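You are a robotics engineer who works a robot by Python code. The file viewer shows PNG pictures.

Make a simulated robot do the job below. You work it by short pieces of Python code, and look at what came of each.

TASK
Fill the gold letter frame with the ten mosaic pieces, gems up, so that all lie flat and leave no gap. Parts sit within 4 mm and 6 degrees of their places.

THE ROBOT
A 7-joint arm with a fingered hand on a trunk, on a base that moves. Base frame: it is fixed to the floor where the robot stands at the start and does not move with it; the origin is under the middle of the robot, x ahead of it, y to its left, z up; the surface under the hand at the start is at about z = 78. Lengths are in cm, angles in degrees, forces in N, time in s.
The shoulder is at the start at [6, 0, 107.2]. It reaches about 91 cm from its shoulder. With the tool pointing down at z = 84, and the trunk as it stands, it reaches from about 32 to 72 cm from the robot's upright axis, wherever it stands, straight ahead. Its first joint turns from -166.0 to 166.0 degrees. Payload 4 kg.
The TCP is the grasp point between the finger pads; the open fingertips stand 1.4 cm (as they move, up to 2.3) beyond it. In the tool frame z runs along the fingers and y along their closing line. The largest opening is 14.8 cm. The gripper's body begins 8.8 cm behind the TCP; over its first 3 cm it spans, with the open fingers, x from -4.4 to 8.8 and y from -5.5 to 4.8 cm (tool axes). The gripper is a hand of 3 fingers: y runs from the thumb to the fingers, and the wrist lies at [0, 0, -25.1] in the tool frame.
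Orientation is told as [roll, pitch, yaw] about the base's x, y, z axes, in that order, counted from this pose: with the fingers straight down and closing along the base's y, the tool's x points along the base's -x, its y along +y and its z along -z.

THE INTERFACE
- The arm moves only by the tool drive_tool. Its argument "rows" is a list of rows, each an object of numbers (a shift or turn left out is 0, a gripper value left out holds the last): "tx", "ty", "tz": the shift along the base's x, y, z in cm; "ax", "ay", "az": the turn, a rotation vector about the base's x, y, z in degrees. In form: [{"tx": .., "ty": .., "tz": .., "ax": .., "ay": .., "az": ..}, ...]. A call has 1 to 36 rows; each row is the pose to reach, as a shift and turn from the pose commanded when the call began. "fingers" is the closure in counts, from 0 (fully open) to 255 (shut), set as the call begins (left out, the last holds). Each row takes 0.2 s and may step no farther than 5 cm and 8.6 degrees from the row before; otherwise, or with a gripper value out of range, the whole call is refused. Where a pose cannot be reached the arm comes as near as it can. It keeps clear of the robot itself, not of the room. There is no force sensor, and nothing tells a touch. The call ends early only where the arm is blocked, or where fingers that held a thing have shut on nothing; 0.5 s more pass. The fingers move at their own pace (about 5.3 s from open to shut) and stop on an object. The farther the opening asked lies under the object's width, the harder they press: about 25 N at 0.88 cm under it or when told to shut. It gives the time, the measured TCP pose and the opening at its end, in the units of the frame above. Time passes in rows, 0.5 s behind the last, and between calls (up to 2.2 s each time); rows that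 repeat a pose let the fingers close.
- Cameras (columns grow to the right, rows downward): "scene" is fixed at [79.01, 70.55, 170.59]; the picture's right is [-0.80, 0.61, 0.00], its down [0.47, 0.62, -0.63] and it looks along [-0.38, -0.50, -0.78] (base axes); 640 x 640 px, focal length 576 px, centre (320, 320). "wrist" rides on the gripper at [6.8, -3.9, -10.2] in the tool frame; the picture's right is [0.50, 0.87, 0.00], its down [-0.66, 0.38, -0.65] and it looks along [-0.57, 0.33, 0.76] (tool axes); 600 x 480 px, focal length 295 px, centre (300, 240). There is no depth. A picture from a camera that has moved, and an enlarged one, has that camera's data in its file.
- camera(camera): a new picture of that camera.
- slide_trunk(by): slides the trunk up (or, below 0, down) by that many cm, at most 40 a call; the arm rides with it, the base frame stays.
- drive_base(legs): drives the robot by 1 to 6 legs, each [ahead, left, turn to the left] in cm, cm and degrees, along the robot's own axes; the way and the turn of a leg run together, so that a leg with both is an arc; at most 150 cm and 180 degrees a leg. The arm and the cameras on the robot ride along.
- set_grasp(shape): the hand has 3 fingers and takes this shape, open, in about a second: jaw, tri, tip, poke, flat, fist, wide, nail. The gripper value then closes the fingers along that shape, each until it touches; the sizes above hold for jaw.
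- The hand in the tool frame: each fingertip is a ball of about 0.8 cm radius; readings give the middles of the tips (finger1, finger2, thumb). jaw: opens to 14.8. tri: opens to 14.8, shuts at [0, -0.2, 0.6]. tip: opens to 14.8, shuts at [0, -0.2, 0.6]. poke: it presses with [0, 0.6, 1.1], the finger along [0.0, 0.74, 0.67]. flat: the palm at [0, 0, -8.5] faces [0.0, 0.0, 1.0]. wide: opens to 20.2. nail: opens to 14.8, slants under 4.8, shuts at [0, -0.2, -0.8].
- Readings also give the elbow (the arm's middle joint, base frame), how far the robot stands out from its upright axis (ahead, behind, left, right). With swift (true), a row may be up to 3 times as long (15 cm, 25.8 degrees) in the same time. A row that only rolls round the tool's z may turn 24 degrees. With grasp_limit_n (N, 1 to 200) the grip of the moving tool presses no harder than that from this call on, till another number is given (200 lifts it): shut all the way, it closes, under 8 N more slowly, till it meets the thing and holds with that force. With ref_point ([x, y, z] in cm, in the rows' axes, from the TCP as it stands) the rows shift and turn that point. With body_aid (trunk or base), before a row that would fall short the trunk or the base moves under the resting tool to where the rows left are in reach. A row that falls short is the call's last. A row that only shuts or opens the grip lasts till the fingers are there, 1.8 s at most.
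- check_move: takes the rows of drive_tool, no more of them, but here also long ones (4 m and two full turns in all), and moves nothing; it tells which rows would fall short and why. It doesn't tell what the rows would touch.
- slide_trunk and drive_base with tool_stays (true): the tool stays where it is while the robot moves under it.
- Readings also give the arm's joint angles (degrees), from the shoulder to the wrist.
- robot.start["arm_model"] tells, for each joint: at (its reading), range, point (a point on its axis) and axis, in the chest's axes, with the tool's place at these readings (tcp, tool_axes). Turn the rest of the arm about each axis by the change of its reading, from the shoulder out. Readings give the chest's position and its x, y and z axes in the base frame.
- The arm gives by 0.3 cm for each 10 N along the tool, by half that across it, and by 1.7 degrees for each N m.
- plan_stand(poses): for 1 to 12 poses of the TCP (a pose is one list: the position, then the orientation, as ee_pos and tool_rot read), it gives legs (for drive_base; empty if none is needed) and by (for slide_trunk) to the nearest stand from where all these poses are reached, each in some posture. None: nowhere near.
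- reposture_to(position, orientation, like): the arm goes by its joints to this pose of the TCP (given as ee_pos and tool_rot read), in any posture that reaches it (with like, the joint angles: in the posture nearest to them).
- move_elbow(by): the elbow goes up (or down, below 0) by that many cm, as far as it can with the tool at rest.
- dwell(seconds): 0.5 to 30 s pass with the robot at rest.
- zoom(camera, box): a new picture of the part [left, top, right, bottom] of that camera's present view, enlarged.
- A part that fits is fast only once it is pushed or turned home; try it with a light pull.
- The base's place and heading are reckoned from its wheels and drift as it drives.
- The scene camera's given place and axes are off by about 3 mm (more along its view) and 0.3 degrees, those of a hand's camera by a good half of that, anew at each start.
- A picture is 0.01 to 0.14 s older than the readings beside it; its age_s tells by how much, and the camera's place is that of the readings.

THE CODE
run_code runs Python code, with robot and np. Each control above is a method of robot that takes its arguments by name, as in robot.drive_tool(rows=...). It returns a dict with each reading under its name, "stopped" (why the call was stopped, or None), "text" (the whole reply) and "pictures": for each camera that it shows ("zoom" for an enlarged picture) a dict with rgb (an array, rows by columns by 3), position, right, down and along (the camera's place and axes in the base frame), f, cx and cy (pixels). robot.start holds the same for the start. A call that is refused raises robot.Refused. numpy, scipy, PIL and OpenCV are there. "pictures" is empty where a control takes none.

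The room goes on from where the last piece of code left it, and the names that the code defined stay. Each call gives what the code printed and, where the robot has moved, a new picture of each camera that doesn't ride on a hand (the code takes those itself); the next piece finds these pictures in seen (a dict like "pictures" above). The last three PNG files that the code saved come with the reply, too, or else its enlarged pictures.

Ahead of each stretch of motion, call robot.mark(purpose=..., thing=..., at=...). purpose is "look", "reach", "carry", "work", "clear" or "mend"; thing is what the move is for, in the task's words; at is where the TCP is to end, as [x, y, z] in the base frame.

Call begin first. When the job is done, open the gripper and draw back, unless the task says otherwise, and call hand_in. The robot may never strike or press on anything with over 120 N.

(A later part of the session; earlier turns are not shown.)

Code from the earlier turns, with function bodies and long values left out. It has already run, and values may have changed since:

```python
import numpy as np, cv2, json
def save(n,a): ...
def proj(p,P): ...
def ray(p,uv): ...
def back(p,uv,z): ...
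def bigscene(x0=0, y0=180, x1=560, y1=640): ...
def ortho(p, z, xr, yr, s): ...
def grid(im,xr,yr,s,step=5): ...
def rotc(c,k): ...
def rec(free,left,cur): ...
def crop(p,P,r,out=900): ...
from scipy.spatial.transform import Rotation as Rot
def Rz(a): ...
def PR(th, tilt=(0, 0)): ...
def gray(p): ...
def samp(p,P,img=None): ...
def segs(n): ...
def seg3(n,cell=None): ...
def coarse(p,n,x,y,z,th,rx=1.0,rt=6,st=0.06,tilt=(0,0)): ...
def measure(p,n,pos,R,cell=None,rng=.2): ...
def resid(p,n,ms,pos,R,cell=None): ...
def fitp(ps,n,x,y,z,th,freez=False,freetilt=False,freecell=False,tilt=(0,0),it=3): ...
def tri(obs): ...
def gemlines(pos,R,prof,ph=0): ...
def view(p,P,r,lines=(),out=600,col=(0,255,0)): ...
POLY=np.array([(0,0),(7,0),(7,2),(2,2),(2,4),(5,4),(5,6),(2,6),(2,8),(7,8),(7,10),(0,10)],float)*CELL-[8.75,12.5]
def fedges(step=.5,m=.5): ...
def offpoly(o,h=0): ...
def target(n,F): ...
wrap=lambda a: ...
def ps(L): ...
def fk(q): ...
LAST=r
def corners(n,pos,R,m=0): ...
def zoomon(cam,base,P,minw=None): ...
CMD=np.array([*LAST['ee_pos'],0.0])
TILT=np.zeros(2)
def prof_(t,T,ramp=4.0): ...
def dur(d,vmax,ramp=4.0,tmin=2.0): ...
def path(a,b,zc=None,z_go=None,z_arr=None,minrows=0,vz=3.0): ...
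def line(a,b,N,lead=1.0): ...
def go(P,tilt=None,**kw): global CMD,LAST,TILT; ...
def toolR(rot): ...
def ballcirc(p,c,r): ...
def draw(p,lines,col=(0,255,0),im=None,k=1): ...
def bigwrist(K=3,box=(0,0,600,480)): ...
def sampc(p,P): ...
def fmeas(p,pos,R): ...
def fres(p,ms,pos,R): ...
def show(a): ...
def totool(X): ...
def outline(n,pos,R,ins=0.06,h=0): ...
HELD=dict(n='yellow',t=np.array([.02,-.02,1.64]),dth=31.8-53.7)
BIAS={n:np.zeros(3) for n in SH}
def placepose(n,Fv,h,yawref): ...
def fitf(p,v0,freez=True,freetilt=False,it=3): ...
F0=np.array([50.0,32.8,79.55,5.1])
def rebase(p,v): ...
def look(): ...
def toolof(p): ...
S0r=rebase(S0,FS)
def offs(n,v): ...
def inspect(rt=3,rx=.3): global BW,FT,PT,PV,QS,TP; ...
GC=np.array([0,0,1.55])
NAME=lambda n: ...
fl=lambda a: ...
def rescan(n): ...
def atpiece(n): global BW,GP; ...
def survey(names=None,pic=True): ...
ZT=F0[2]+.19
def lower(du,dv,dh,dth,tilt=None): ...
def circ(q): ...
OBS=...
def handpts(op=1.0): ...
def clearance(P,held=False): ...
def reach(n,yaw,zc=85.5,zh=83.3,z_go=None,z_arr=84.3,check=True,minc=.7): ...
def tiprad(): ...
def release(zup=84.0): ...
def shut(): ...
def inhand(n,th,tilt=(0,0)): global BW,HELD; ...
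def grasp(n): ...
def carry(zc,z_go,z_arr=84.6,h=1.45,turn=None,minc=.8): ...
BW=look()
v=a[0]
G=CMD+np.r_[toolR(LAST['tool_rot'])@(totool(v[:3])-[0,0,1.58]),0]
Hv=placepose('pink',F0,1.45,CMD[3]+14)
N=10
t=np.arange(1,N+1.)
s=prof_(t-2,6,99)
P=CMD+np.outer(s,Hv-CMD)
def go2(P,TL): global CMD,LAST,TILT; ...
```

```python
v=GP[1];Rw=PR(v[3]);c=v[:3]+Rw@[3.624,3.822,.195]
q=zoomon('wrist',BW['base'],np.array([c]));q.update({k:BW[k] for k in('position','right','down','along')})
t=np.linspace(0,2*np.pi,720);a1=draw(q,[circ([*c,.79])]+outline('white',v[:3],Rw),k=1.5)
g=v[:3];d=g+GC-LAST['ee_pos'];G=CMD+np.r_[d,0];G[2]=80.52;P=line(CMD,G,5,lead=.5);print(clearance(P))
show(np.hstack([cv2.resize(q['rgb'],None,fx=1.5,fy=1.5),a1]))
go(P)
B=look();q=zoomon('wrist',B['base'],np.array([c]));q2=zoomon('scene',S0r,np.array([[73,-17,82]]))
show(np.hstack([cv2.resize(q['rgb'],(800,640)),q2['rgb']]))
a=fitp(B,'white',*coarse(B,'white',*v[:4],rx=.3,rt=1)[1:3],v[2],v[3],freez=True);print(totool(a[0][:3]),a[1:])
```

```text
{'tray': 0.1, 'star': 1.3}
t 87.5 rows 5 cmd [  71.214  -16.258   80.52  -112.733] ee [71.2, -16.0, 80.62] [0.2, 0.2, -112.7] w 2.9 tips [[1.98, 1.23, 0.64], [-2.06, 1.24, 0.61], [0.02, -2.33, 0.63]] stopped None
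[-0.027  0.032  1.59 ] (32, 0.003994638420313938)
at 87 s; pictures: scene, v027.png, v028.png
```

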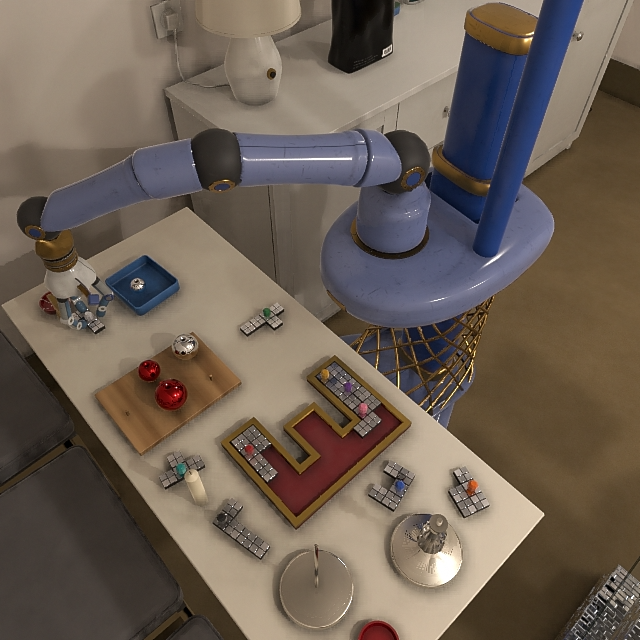

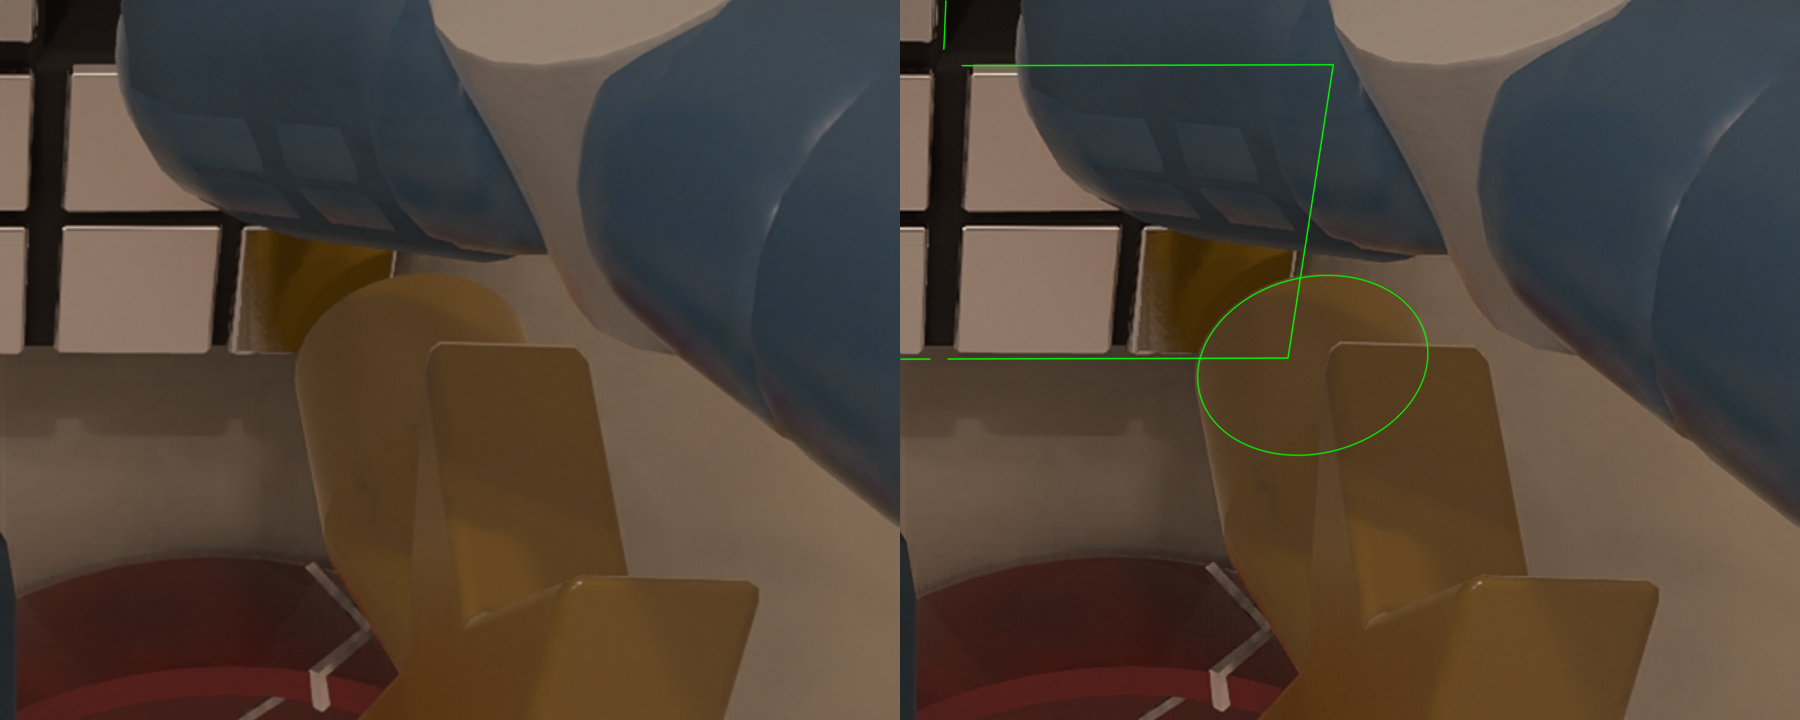

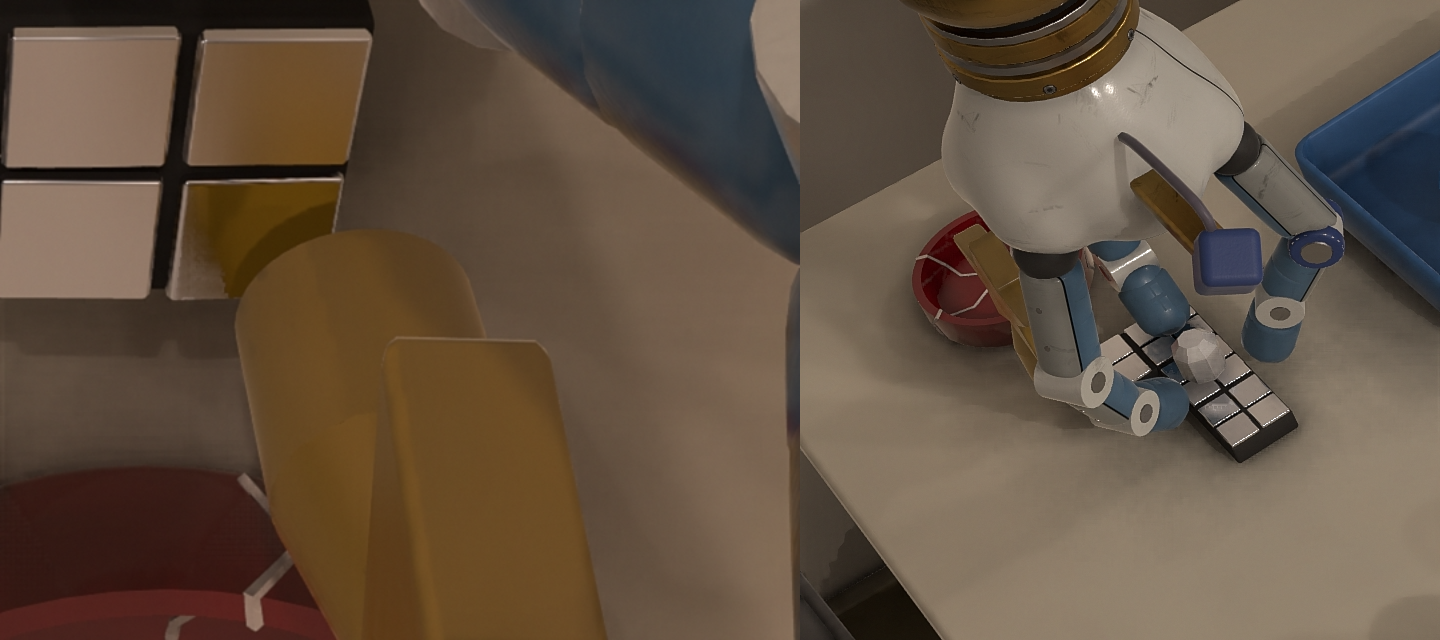

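```python
OBS['tray']=(58.6,-17.0,7.3,81.6)
shut();inhand('white',7.3)
n='white';d=wrap(target(n,F0)[2]-HELD['dth']-CMD[3]);Hv=placepose(n,F0,1.45,CMD[3]+d);Hv[2]+=ZT-F0[2]-.05;print(d,Hv)
sl=np.array([-1.6,.4,.06,0]);A=CMD+sl
P=np.vstack([[A]*3,path(A,Hv,zc=89.0,z_go=84.5,z_arr=85.0)]);t=np.arange(1,len(P)+1.)
P=P+np.outer(prof_(t,4,99)-1,sl);print(P[:7],len(P))
sv=CMD.copy();CMD=A;print(clearance(P[3:],True));CMD=sv
rows=[dict(tx=float(q[0]-CMD[0]),ty=float(q[1]-CMD[1]),tz=float(q[2]-CMD[2]),az=float(q[3]-CMD[3])) for q in P]
ck=robot.check_move(rows=rows)['text'];print(ck);assert ck.startswith('every row')
robot.mark(purpose='carry',thing=NAME(n),at=fl(Hv-[0,0,1.45,0]))
go(P);inspect();print(LAST['text'])
```

```text
t 89.2 rows 4 cmd [  71.214  -16.258   80.52  -112.733] ee [71.2, -16.0, 80.6] [0.2, 0.2, -112.7] w 1.2 tips [[1.12, 0.68, 0.63], [-1.18, 0.64, 0.61], [-0.02, -1.35, 0.49]] stopped None
{'n': 'white', 't': array([-0.033,  0.004,  1.526]), 'dth': np.float64(120.21353146085517)} 0.22 (27, 0.005872208709320148)
-92.3805784577055 [  40.649   39.482   82.716 -205.114]
[[  71.069  -16.221   80.525 -112.733]
 [  70.414  -16.058   80.55  -112.733]
 [  69.759  -15.894   80.575 -112.733]
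 [  69.614  -15.858   80.741 -112.733]
 [  69.614  -15.858   81.717 -112.733]
 [  69.614  -15.858   83.695 -112.733]
 [  69.592  -15.815   86.088 -112.804]] 30
{'silver': 2.1, 'tray': 0.5, 'star': 1.0}
every row is in reach
fingertips at the last pose, as now bent (base frame): [[41.3, 38.5, 82.2], [39.4, 39.5, 82.2], [41.2, 40.8, 82.3]]
t 95.8 rows 30 cmd [  40.649   39.482   82.716 -205.114] ee [40.52, 39.76, 82.75] [0.3, 0.1, 154.7] w 1.19 tips [[1.12, 0.68, 0.63], [-1.18, 0.64, 0.61], [-0.02, -1.35, 0.49]] stopped None
frame (array([49.868, 33.047, 79.637,  5.024, -0.204, -0.137]), {0: 8, 2: 17, 3: 6, 4: 12, 11: 8}, 0.004)
tool [ 40.65   39.49   82.709 154.777] minus cmd [ 0.     0.008 -0.007 -0.109] z axis [-0.175 -0.11 ]
piece 0.24 27 0.0022 in tool [-0.001 -0.02   1.465] dth 120.78
  wrist off(u,v,h,th) [-0.01   0.035  1.504  0.46 ] | with tilt [-0.01   0.077  1.584  0.372] [1.233 0.033] 0.0044
  scene off [-0.005  0.045  1.504  0.582] 14 0.0017 | joint [-0.01   0.046  1.526  0.464] [0.922 0.414] 0.0041 | frame moved [-0.002 -0.001  0.     0.039]
    yellow 0.32 [0.006 0.019 0.    0.265] 24 0.0059
    purple 0.28 [0.108 0.02  0.    0.203] 33 0.007
    pink 0.09 [ 0.096 -0.085  0.     0.199] 15 0.0018
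t: 95.8
ee_pos: [40.52, 39.76, 82.75]
tool_rot: [0.3, 0.1, 154.7]
width: 1.19
shape: jaw
fingertips: [[1.12, 0.68, 0.63], [-1.18, 0.64, 0.61], [-0.02, -1.35, 0.49]]
joint angles: [-88.3, 42.6, -49.6, 119.2, 50.0, 42.1, 121.1]
elbow: [17.55, 34.84, 130.41]
joints allow a turn about the tool's z of: [60.0, -360.0]
trunk travel left (down, up): [-50.7, 8.3]
robot x, y, heading: [8.11, 10.16, 0.0]
stands out: [43.3, 34.9, 35.2, 32.1]
chest position: [7.98, 10.28, 107.25]
chest axes: [[1.0, -0.001, 0.0], [0.001, 1.0, -0.0002], [0.0, 0.0002, 1.0]]
at 96 s; pictures: scene, v029.png
```

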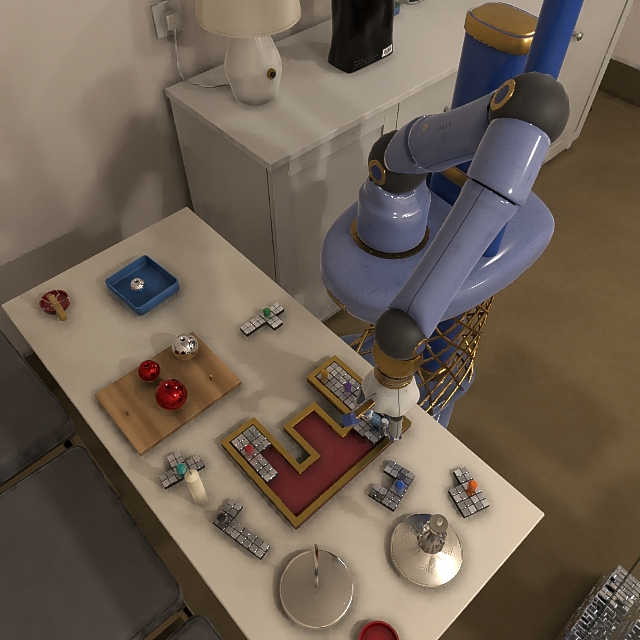

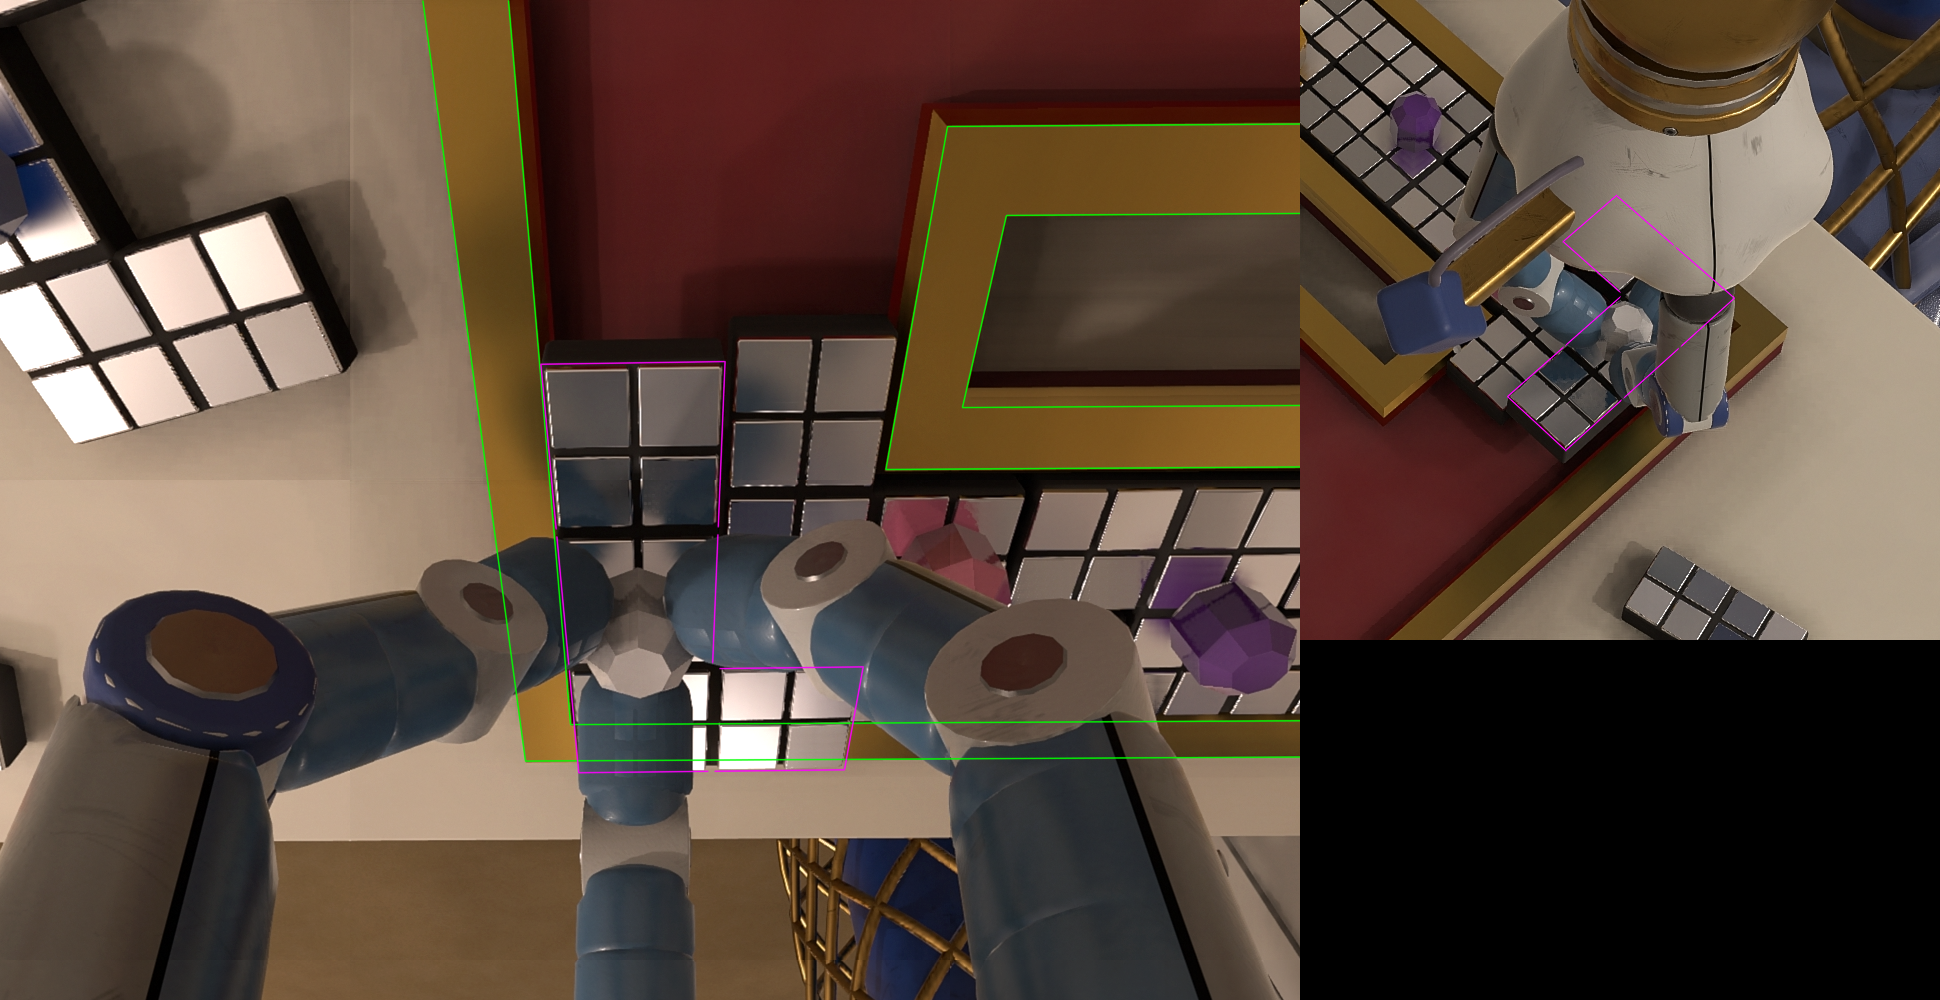

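```python
lower(.035,-.11,-1.55,-.45)
```

```text
t 97.1 rows 6 cmd [  40.543   39.437   81.166 -205.564] ee [40.41, 39.48, 81.35] [0.3, 0.1, 154.6] w 1.18 tips [[1.12, 0.68, 0.63], [-1.18, 0.64, 0.61], [-0.02, -1.35, 0.49]] stopped None
frame (array([49.802, 32.857, 79.721,  4.969, -0.149, -0.058]), {0: 10, 2: 18, 3: 6, 4: 12, 11: 7}, 0.0047)
tool [ 40.594  39.397  81.206 154.732] minus cmd [ 0.051 -0.04   0.04   0.296] z axis [-0.097 -0.165]
piece 0.24 27 0.0025 in tool [-0.006 -0.015  1.473] dth 120.75
  wrist off(u,v,h,th) [ 0.081 -0.033 -0.007  0.384] | with tilt [0.08  0.005 0.069 0.309] [1.141 0.002] 0.0052
  scene off [ 0.119 -0.023 -0.007  0.432] 14 0.0016 | joint [0.079 0.022 0.094 0.289] [ 1.094 -0.183] 0.0055 | frame moved [-0.004 -0.001  0.     0.006]
    yellow 0.26 [0.007 0.019 0.    0.163] 18 0.0057
    purple 0.26 [0.105 0.024 0.    0.121] 31 0.0075
    pink 0.07 [ 0.076 -0.036  0.    -0.38 ] 13 0.0057
at 97 s; pictures: scene, v030.png
```

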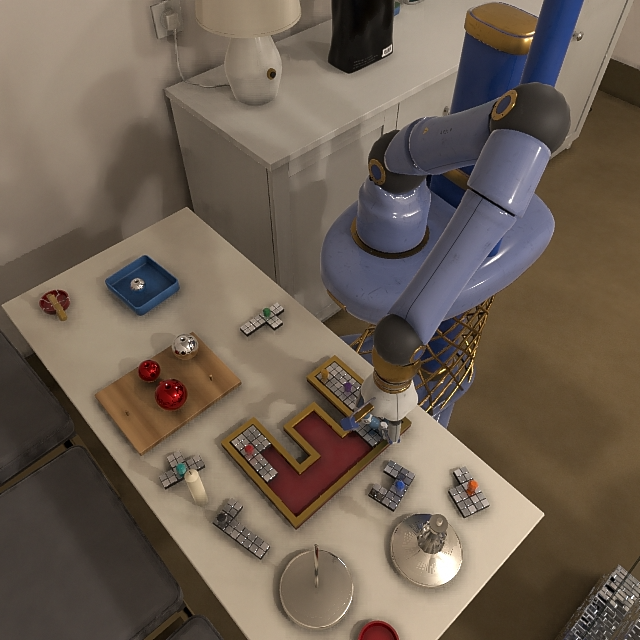

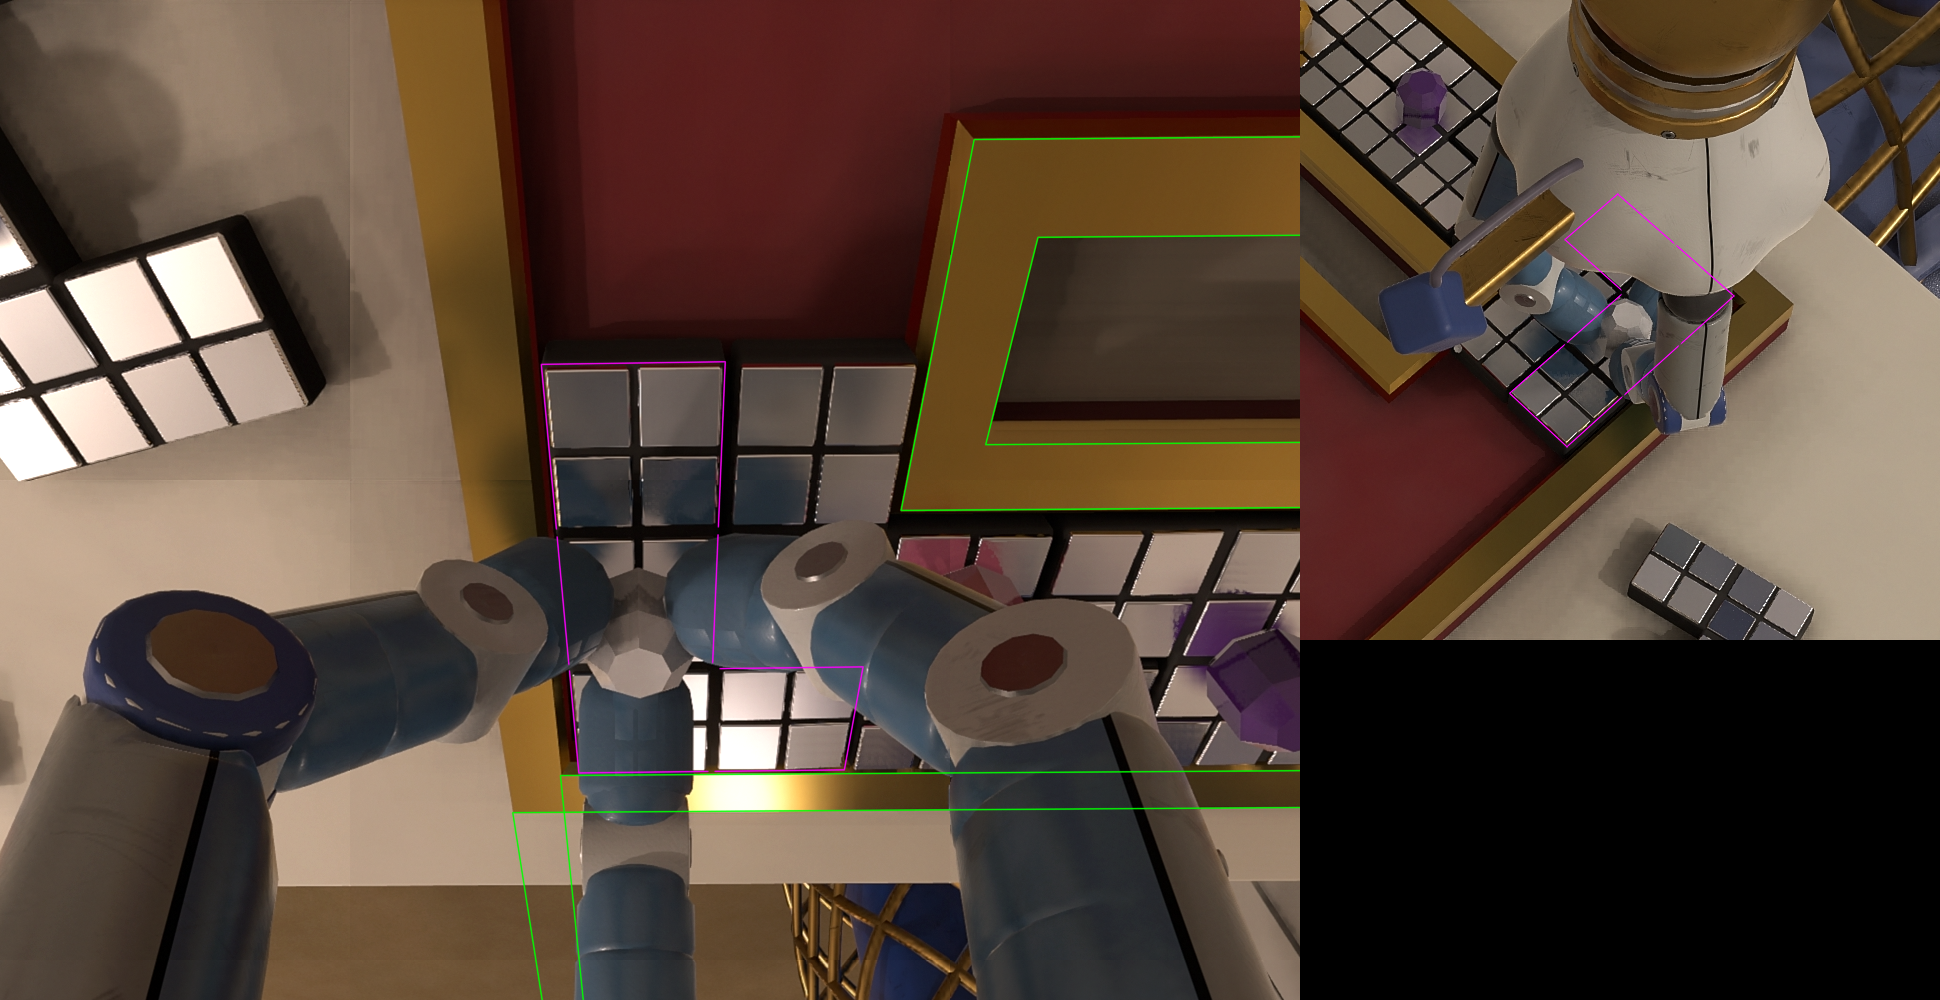

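```python
release()
reach('green',-77,zc=85.8,z_arr=84.5)
survey()
```

```text
t 98.4 rows 1 cmd [  40.543   39.437   81.166 -205.564] ee [40.41, 39.5, 81.33] [0.3, 0.1, 154.7] w 3.0 tips [[1.87, 1.12, 0.62], [-1.98, 1.09, 0.62], [0.01, -2.3, 0.62]] stopped None
t 99.6 rows 4 cmd [  40.543   39.437   84.    -205.564] ee [40.46, 39.61, 84.29] [0.0, 0.1, 154.3] w 3.03 tips [[1.98, 1.26, 0.59], [-1.98, 1.09, 0.62], [0.01, -2.3, 0.62]] stopped None
rescan green [ 0.34 41.85  5.01  5.32]
yaw -77.18283085263398 clearance {}
t 104.4 rows 22 cmd [ 41.854   5.006  83.3   -77.183] ee [41.86, 5.03, 83.5] [-0.2, -0.1, -77.5] w 3.02 tips [[1.98, 1.26, 0.59], [-1.98, 1.09, 0.62], [0.01, -2.3, 0.62]] stopped None
seen 0.24 [41.862  4.912 79.     5.298] (41, 0.01640640938013238) free z [41.801  4.977 79.185  5.334] (41, 0.00342601617283389) scene [41.854  5.006 79.     5.317]
   yellow 0.29 [ 0.008 -0.003  0.     0.171] 25 0.0034 tilt [ 0.005 -0.066]
   purple 0.29 [0.102 0.011 0.    0.124] 36 0.0044 tilt [-0.006  0.233]
   red 0.35 [-0.031 -0.053  0.    -0.074] 66 0.0033 tilt [-0.193 -0.193]
   pink 0.34 [ 0.061 -0.037  0.    -0.068] 49 0.0027 tilt [ 0.02  -0.121]
   white 0.3 [0.042 0.007 0.    0.44 ] 37 0.0027 tilt [ 0.004 -0.088]
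   frame moved [ 0.003 -0.003  0.     0.009]
at 104 s; pictures: scene, v031.png, v032.png
```

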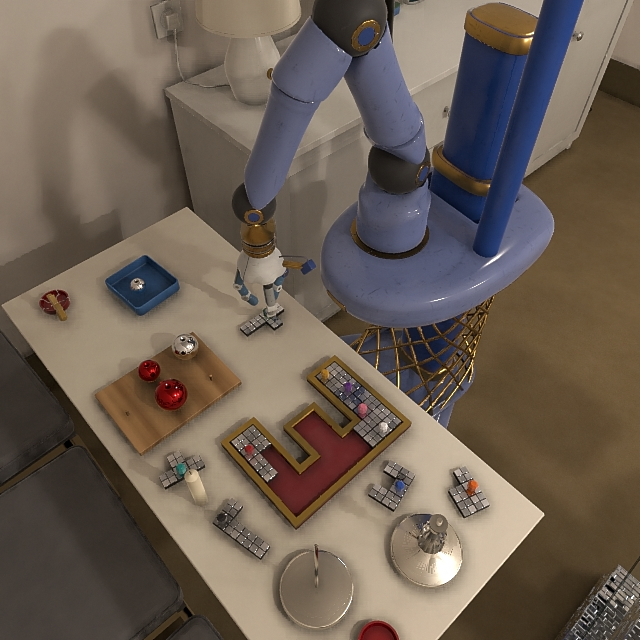

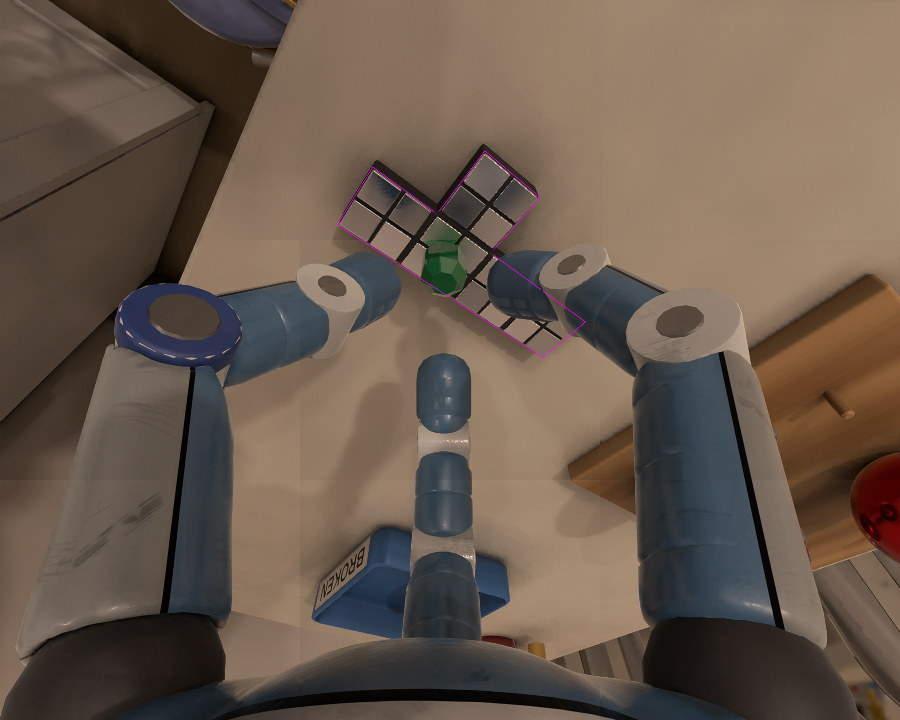

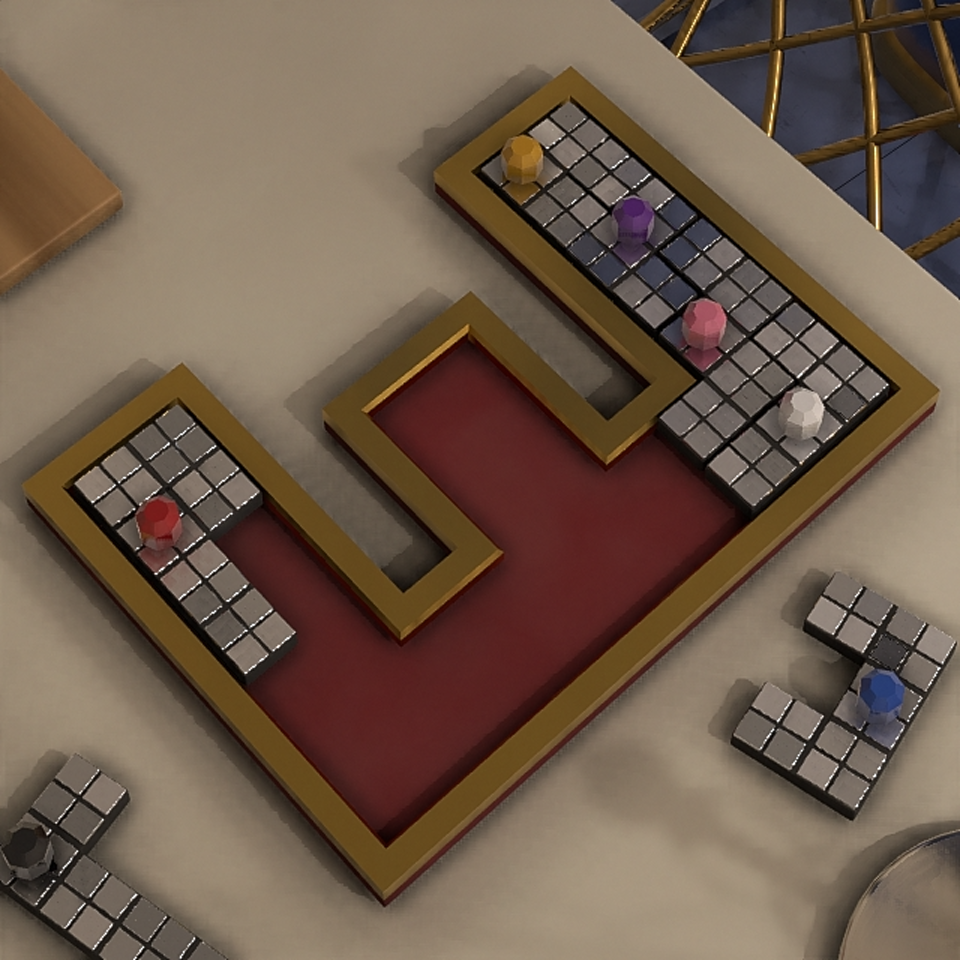

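```python
BIAS['green']=np.array([-.02,-.035,0])
grasp('green')
carry(86.0,82.8,z_arr=84.6)
```

```text
t 105.9 rows 5 cmd [ 41.795   4.953  80.535 -77.183] ee [41.76, 5.06, 80.76] [-0.3, 0.0, -77.6] w 3.02 tips [[1.98, 1.26, 0.59], [-1.98, 1.09, 0.62], [0.01, -2.3, 0.62]] stopped None
t 107.8 rows 4 cmd [ 41.795   4.953  80.535 -77.183] ee [41.78, 5.05, 80.73] [-0.3, 0.0, -77.6] w 1.18 tips [[1.12, 0.58, 0.62], [-1.08, 0.49, 0.57], [-0.04, -1.24, 0.52]] stopped None
{'n': 'green', 't': array([-0.055, -0.067,  1.529]), 'dth': np.float64(82.30161340618253)} 0.21 (36, 0.007819552283443443)
clearance {}
t 112.3 rows 20 cmd [  58.525   36.032   82.719 -167.202] ee [58.47, 36.02, 82.85] [0.0, 0.1, -167.3] w 1.19 tips [[1.12, 0.58, 0.62], [-1.08, 0.49, 0.57], [-0.04, -1.24, 0.52]] stopped None
frame (array([49.949, 32.895, 79.722,  5.055,  0.006, -0.276]), {0: 2, 2: 18, 3: 2, 4: 12, 6: 5, 8: 6, 10: 5, 11: 22}, 0.0013)
tool [  58.533   35.932   82.636 -167.254] minus cmd [ 0.008 -0.1   -0.082 -0.052] z axis [-0.179  0.015]
piece 0.2 39 0.0078 in tool [-0.033 -0.087  1.514] dth 83.07
  wrist off(u,v,h,th) [ 0.057 -0.021  1.383  0.718] | with tilt [0.034 0.006 1.458 0.48 ] [0.7   0.491] 0.0034
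  scene off [0.116 0.067 1.383 0.552] 18 0.0059 | joint [0.033 0.016 1.479 0.356] [0.929 0.847] 0.01 | frame moved [-0.001 -0.004  0.     0.017]
    yellow 0.15 [-0.077  0.046  0.     0.208] 17 0.0073
    purple 0.14 [0.053 0.065 0.    0.156] 25 0.0094
at 112 s; pictures: scene, v033.png
```

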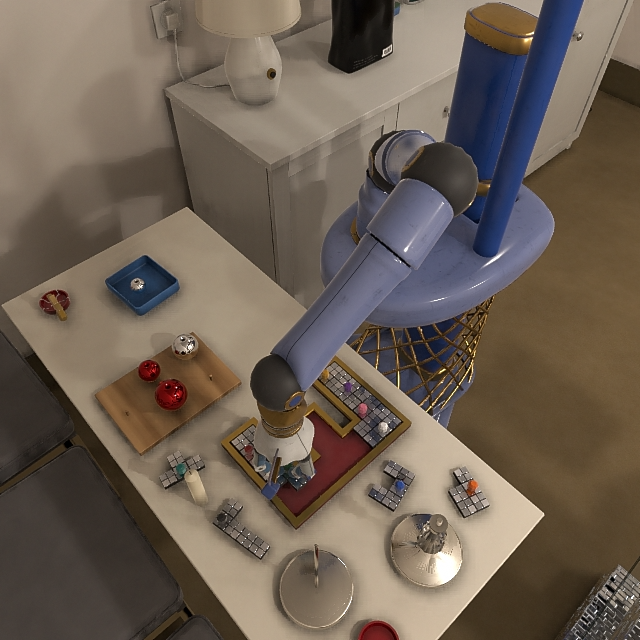

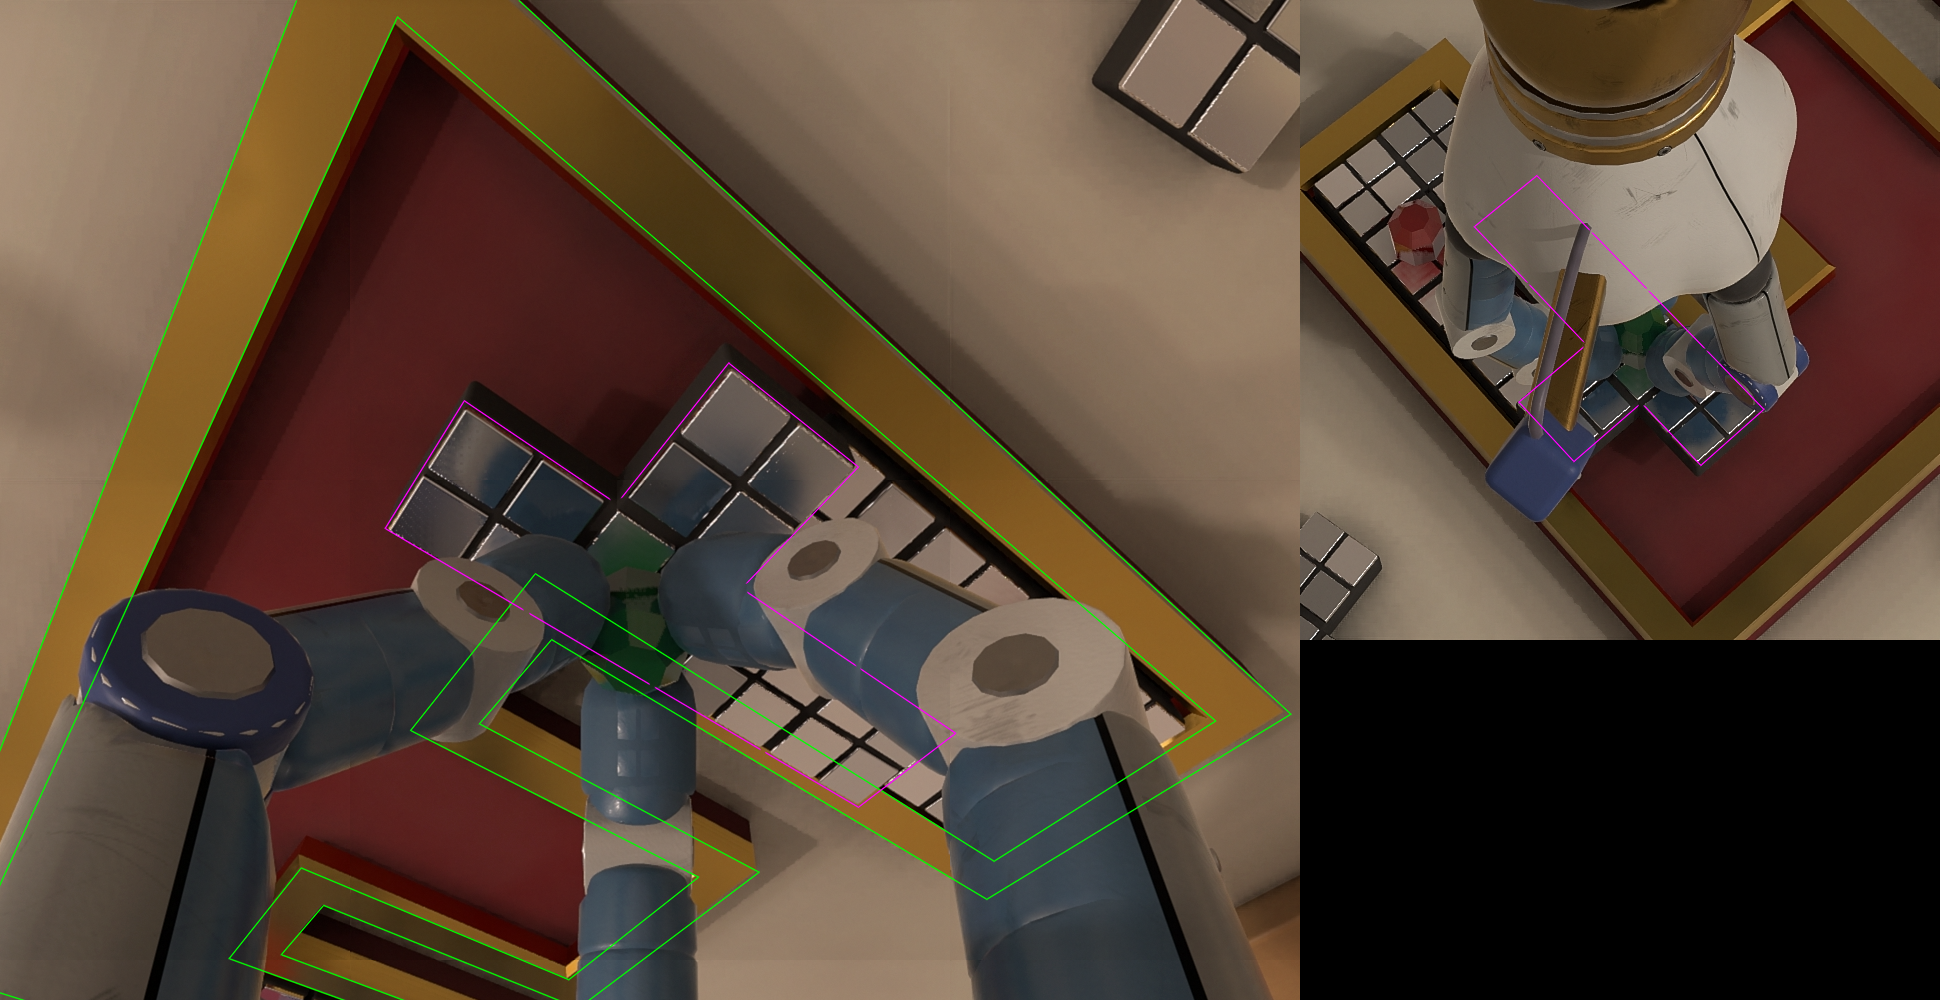

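```python
def strips(p,ks,H=160):
    rows=[]
    for k in ks:
        a,b=POLY[k],POLY[(k+1)%12];L=np.linalg.norm(b-a);t=np.r_[(b-a)/L,0];n=np.array([t[1],-t[0],0])
        ds=np.arange(-.4,1.8,.0025);ss=np.linspace(0,L,H)
        P=F0[:3]+(np.r_[a,0]+ss[:,None,None]*t+ds[None,:,None]*n)@PR(F0[3]).T
        uv=proj(p,P).astype(np.float32);im=cv2.remap(p['rgb'],uv[...,0]-.5,uv[...,1]-.5,cv2.INTER_LINEAR);im=np.clip(im*1.5,0,255).astype(np.uint8)
        for d in(.2,1.2): im[::4,int(round((d+.4)*400))]=(0,255,0)
        cv2.putText(im,str(k),(5,50),0,.7,(255,255,255),1);im[0]=255;rows.append(im)
    return np.vstack(rows)
show(np.hstack([strips(BW,(10,11,8,7,6,9)),strips(QS,(10,11,8,7,6,9))]))
tm=target('red',F0)
for p in(BW,QS):
    c=fitp(p,'red',tm[0]-.05,tm[1]+.03,ZT,tm[2]);print(offs('red',c[0]),c[1:])
c=fitp(QS,'green',*PT[:4],tilt=PT[4:6]);print(offs('green',c[0]),c[1:])
show(view(QS,PT[:3]+[0,1.5,0],130,outline('green',PT[:3],PR(PT[3],PT[4:6]))+[PT[:3]+np.array([c_-.5*t_,c_+.5*t_])@PR(PT[3],PT[4:6]).T for c_,_,t_ in zip(*seg3('green'))],out=900))
```

```text
[-0.127 -0.166  0.    -0.995] (11, 0.0051851079428928415)
[-0.022 -0.047  0.    -0.148] (32, 0.0034805273796223446)
[0.081 0.08  1.458 0.25 ] (18, 0.005854375673116863)
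at 112 s; pictures: v034.png, v035.png
```

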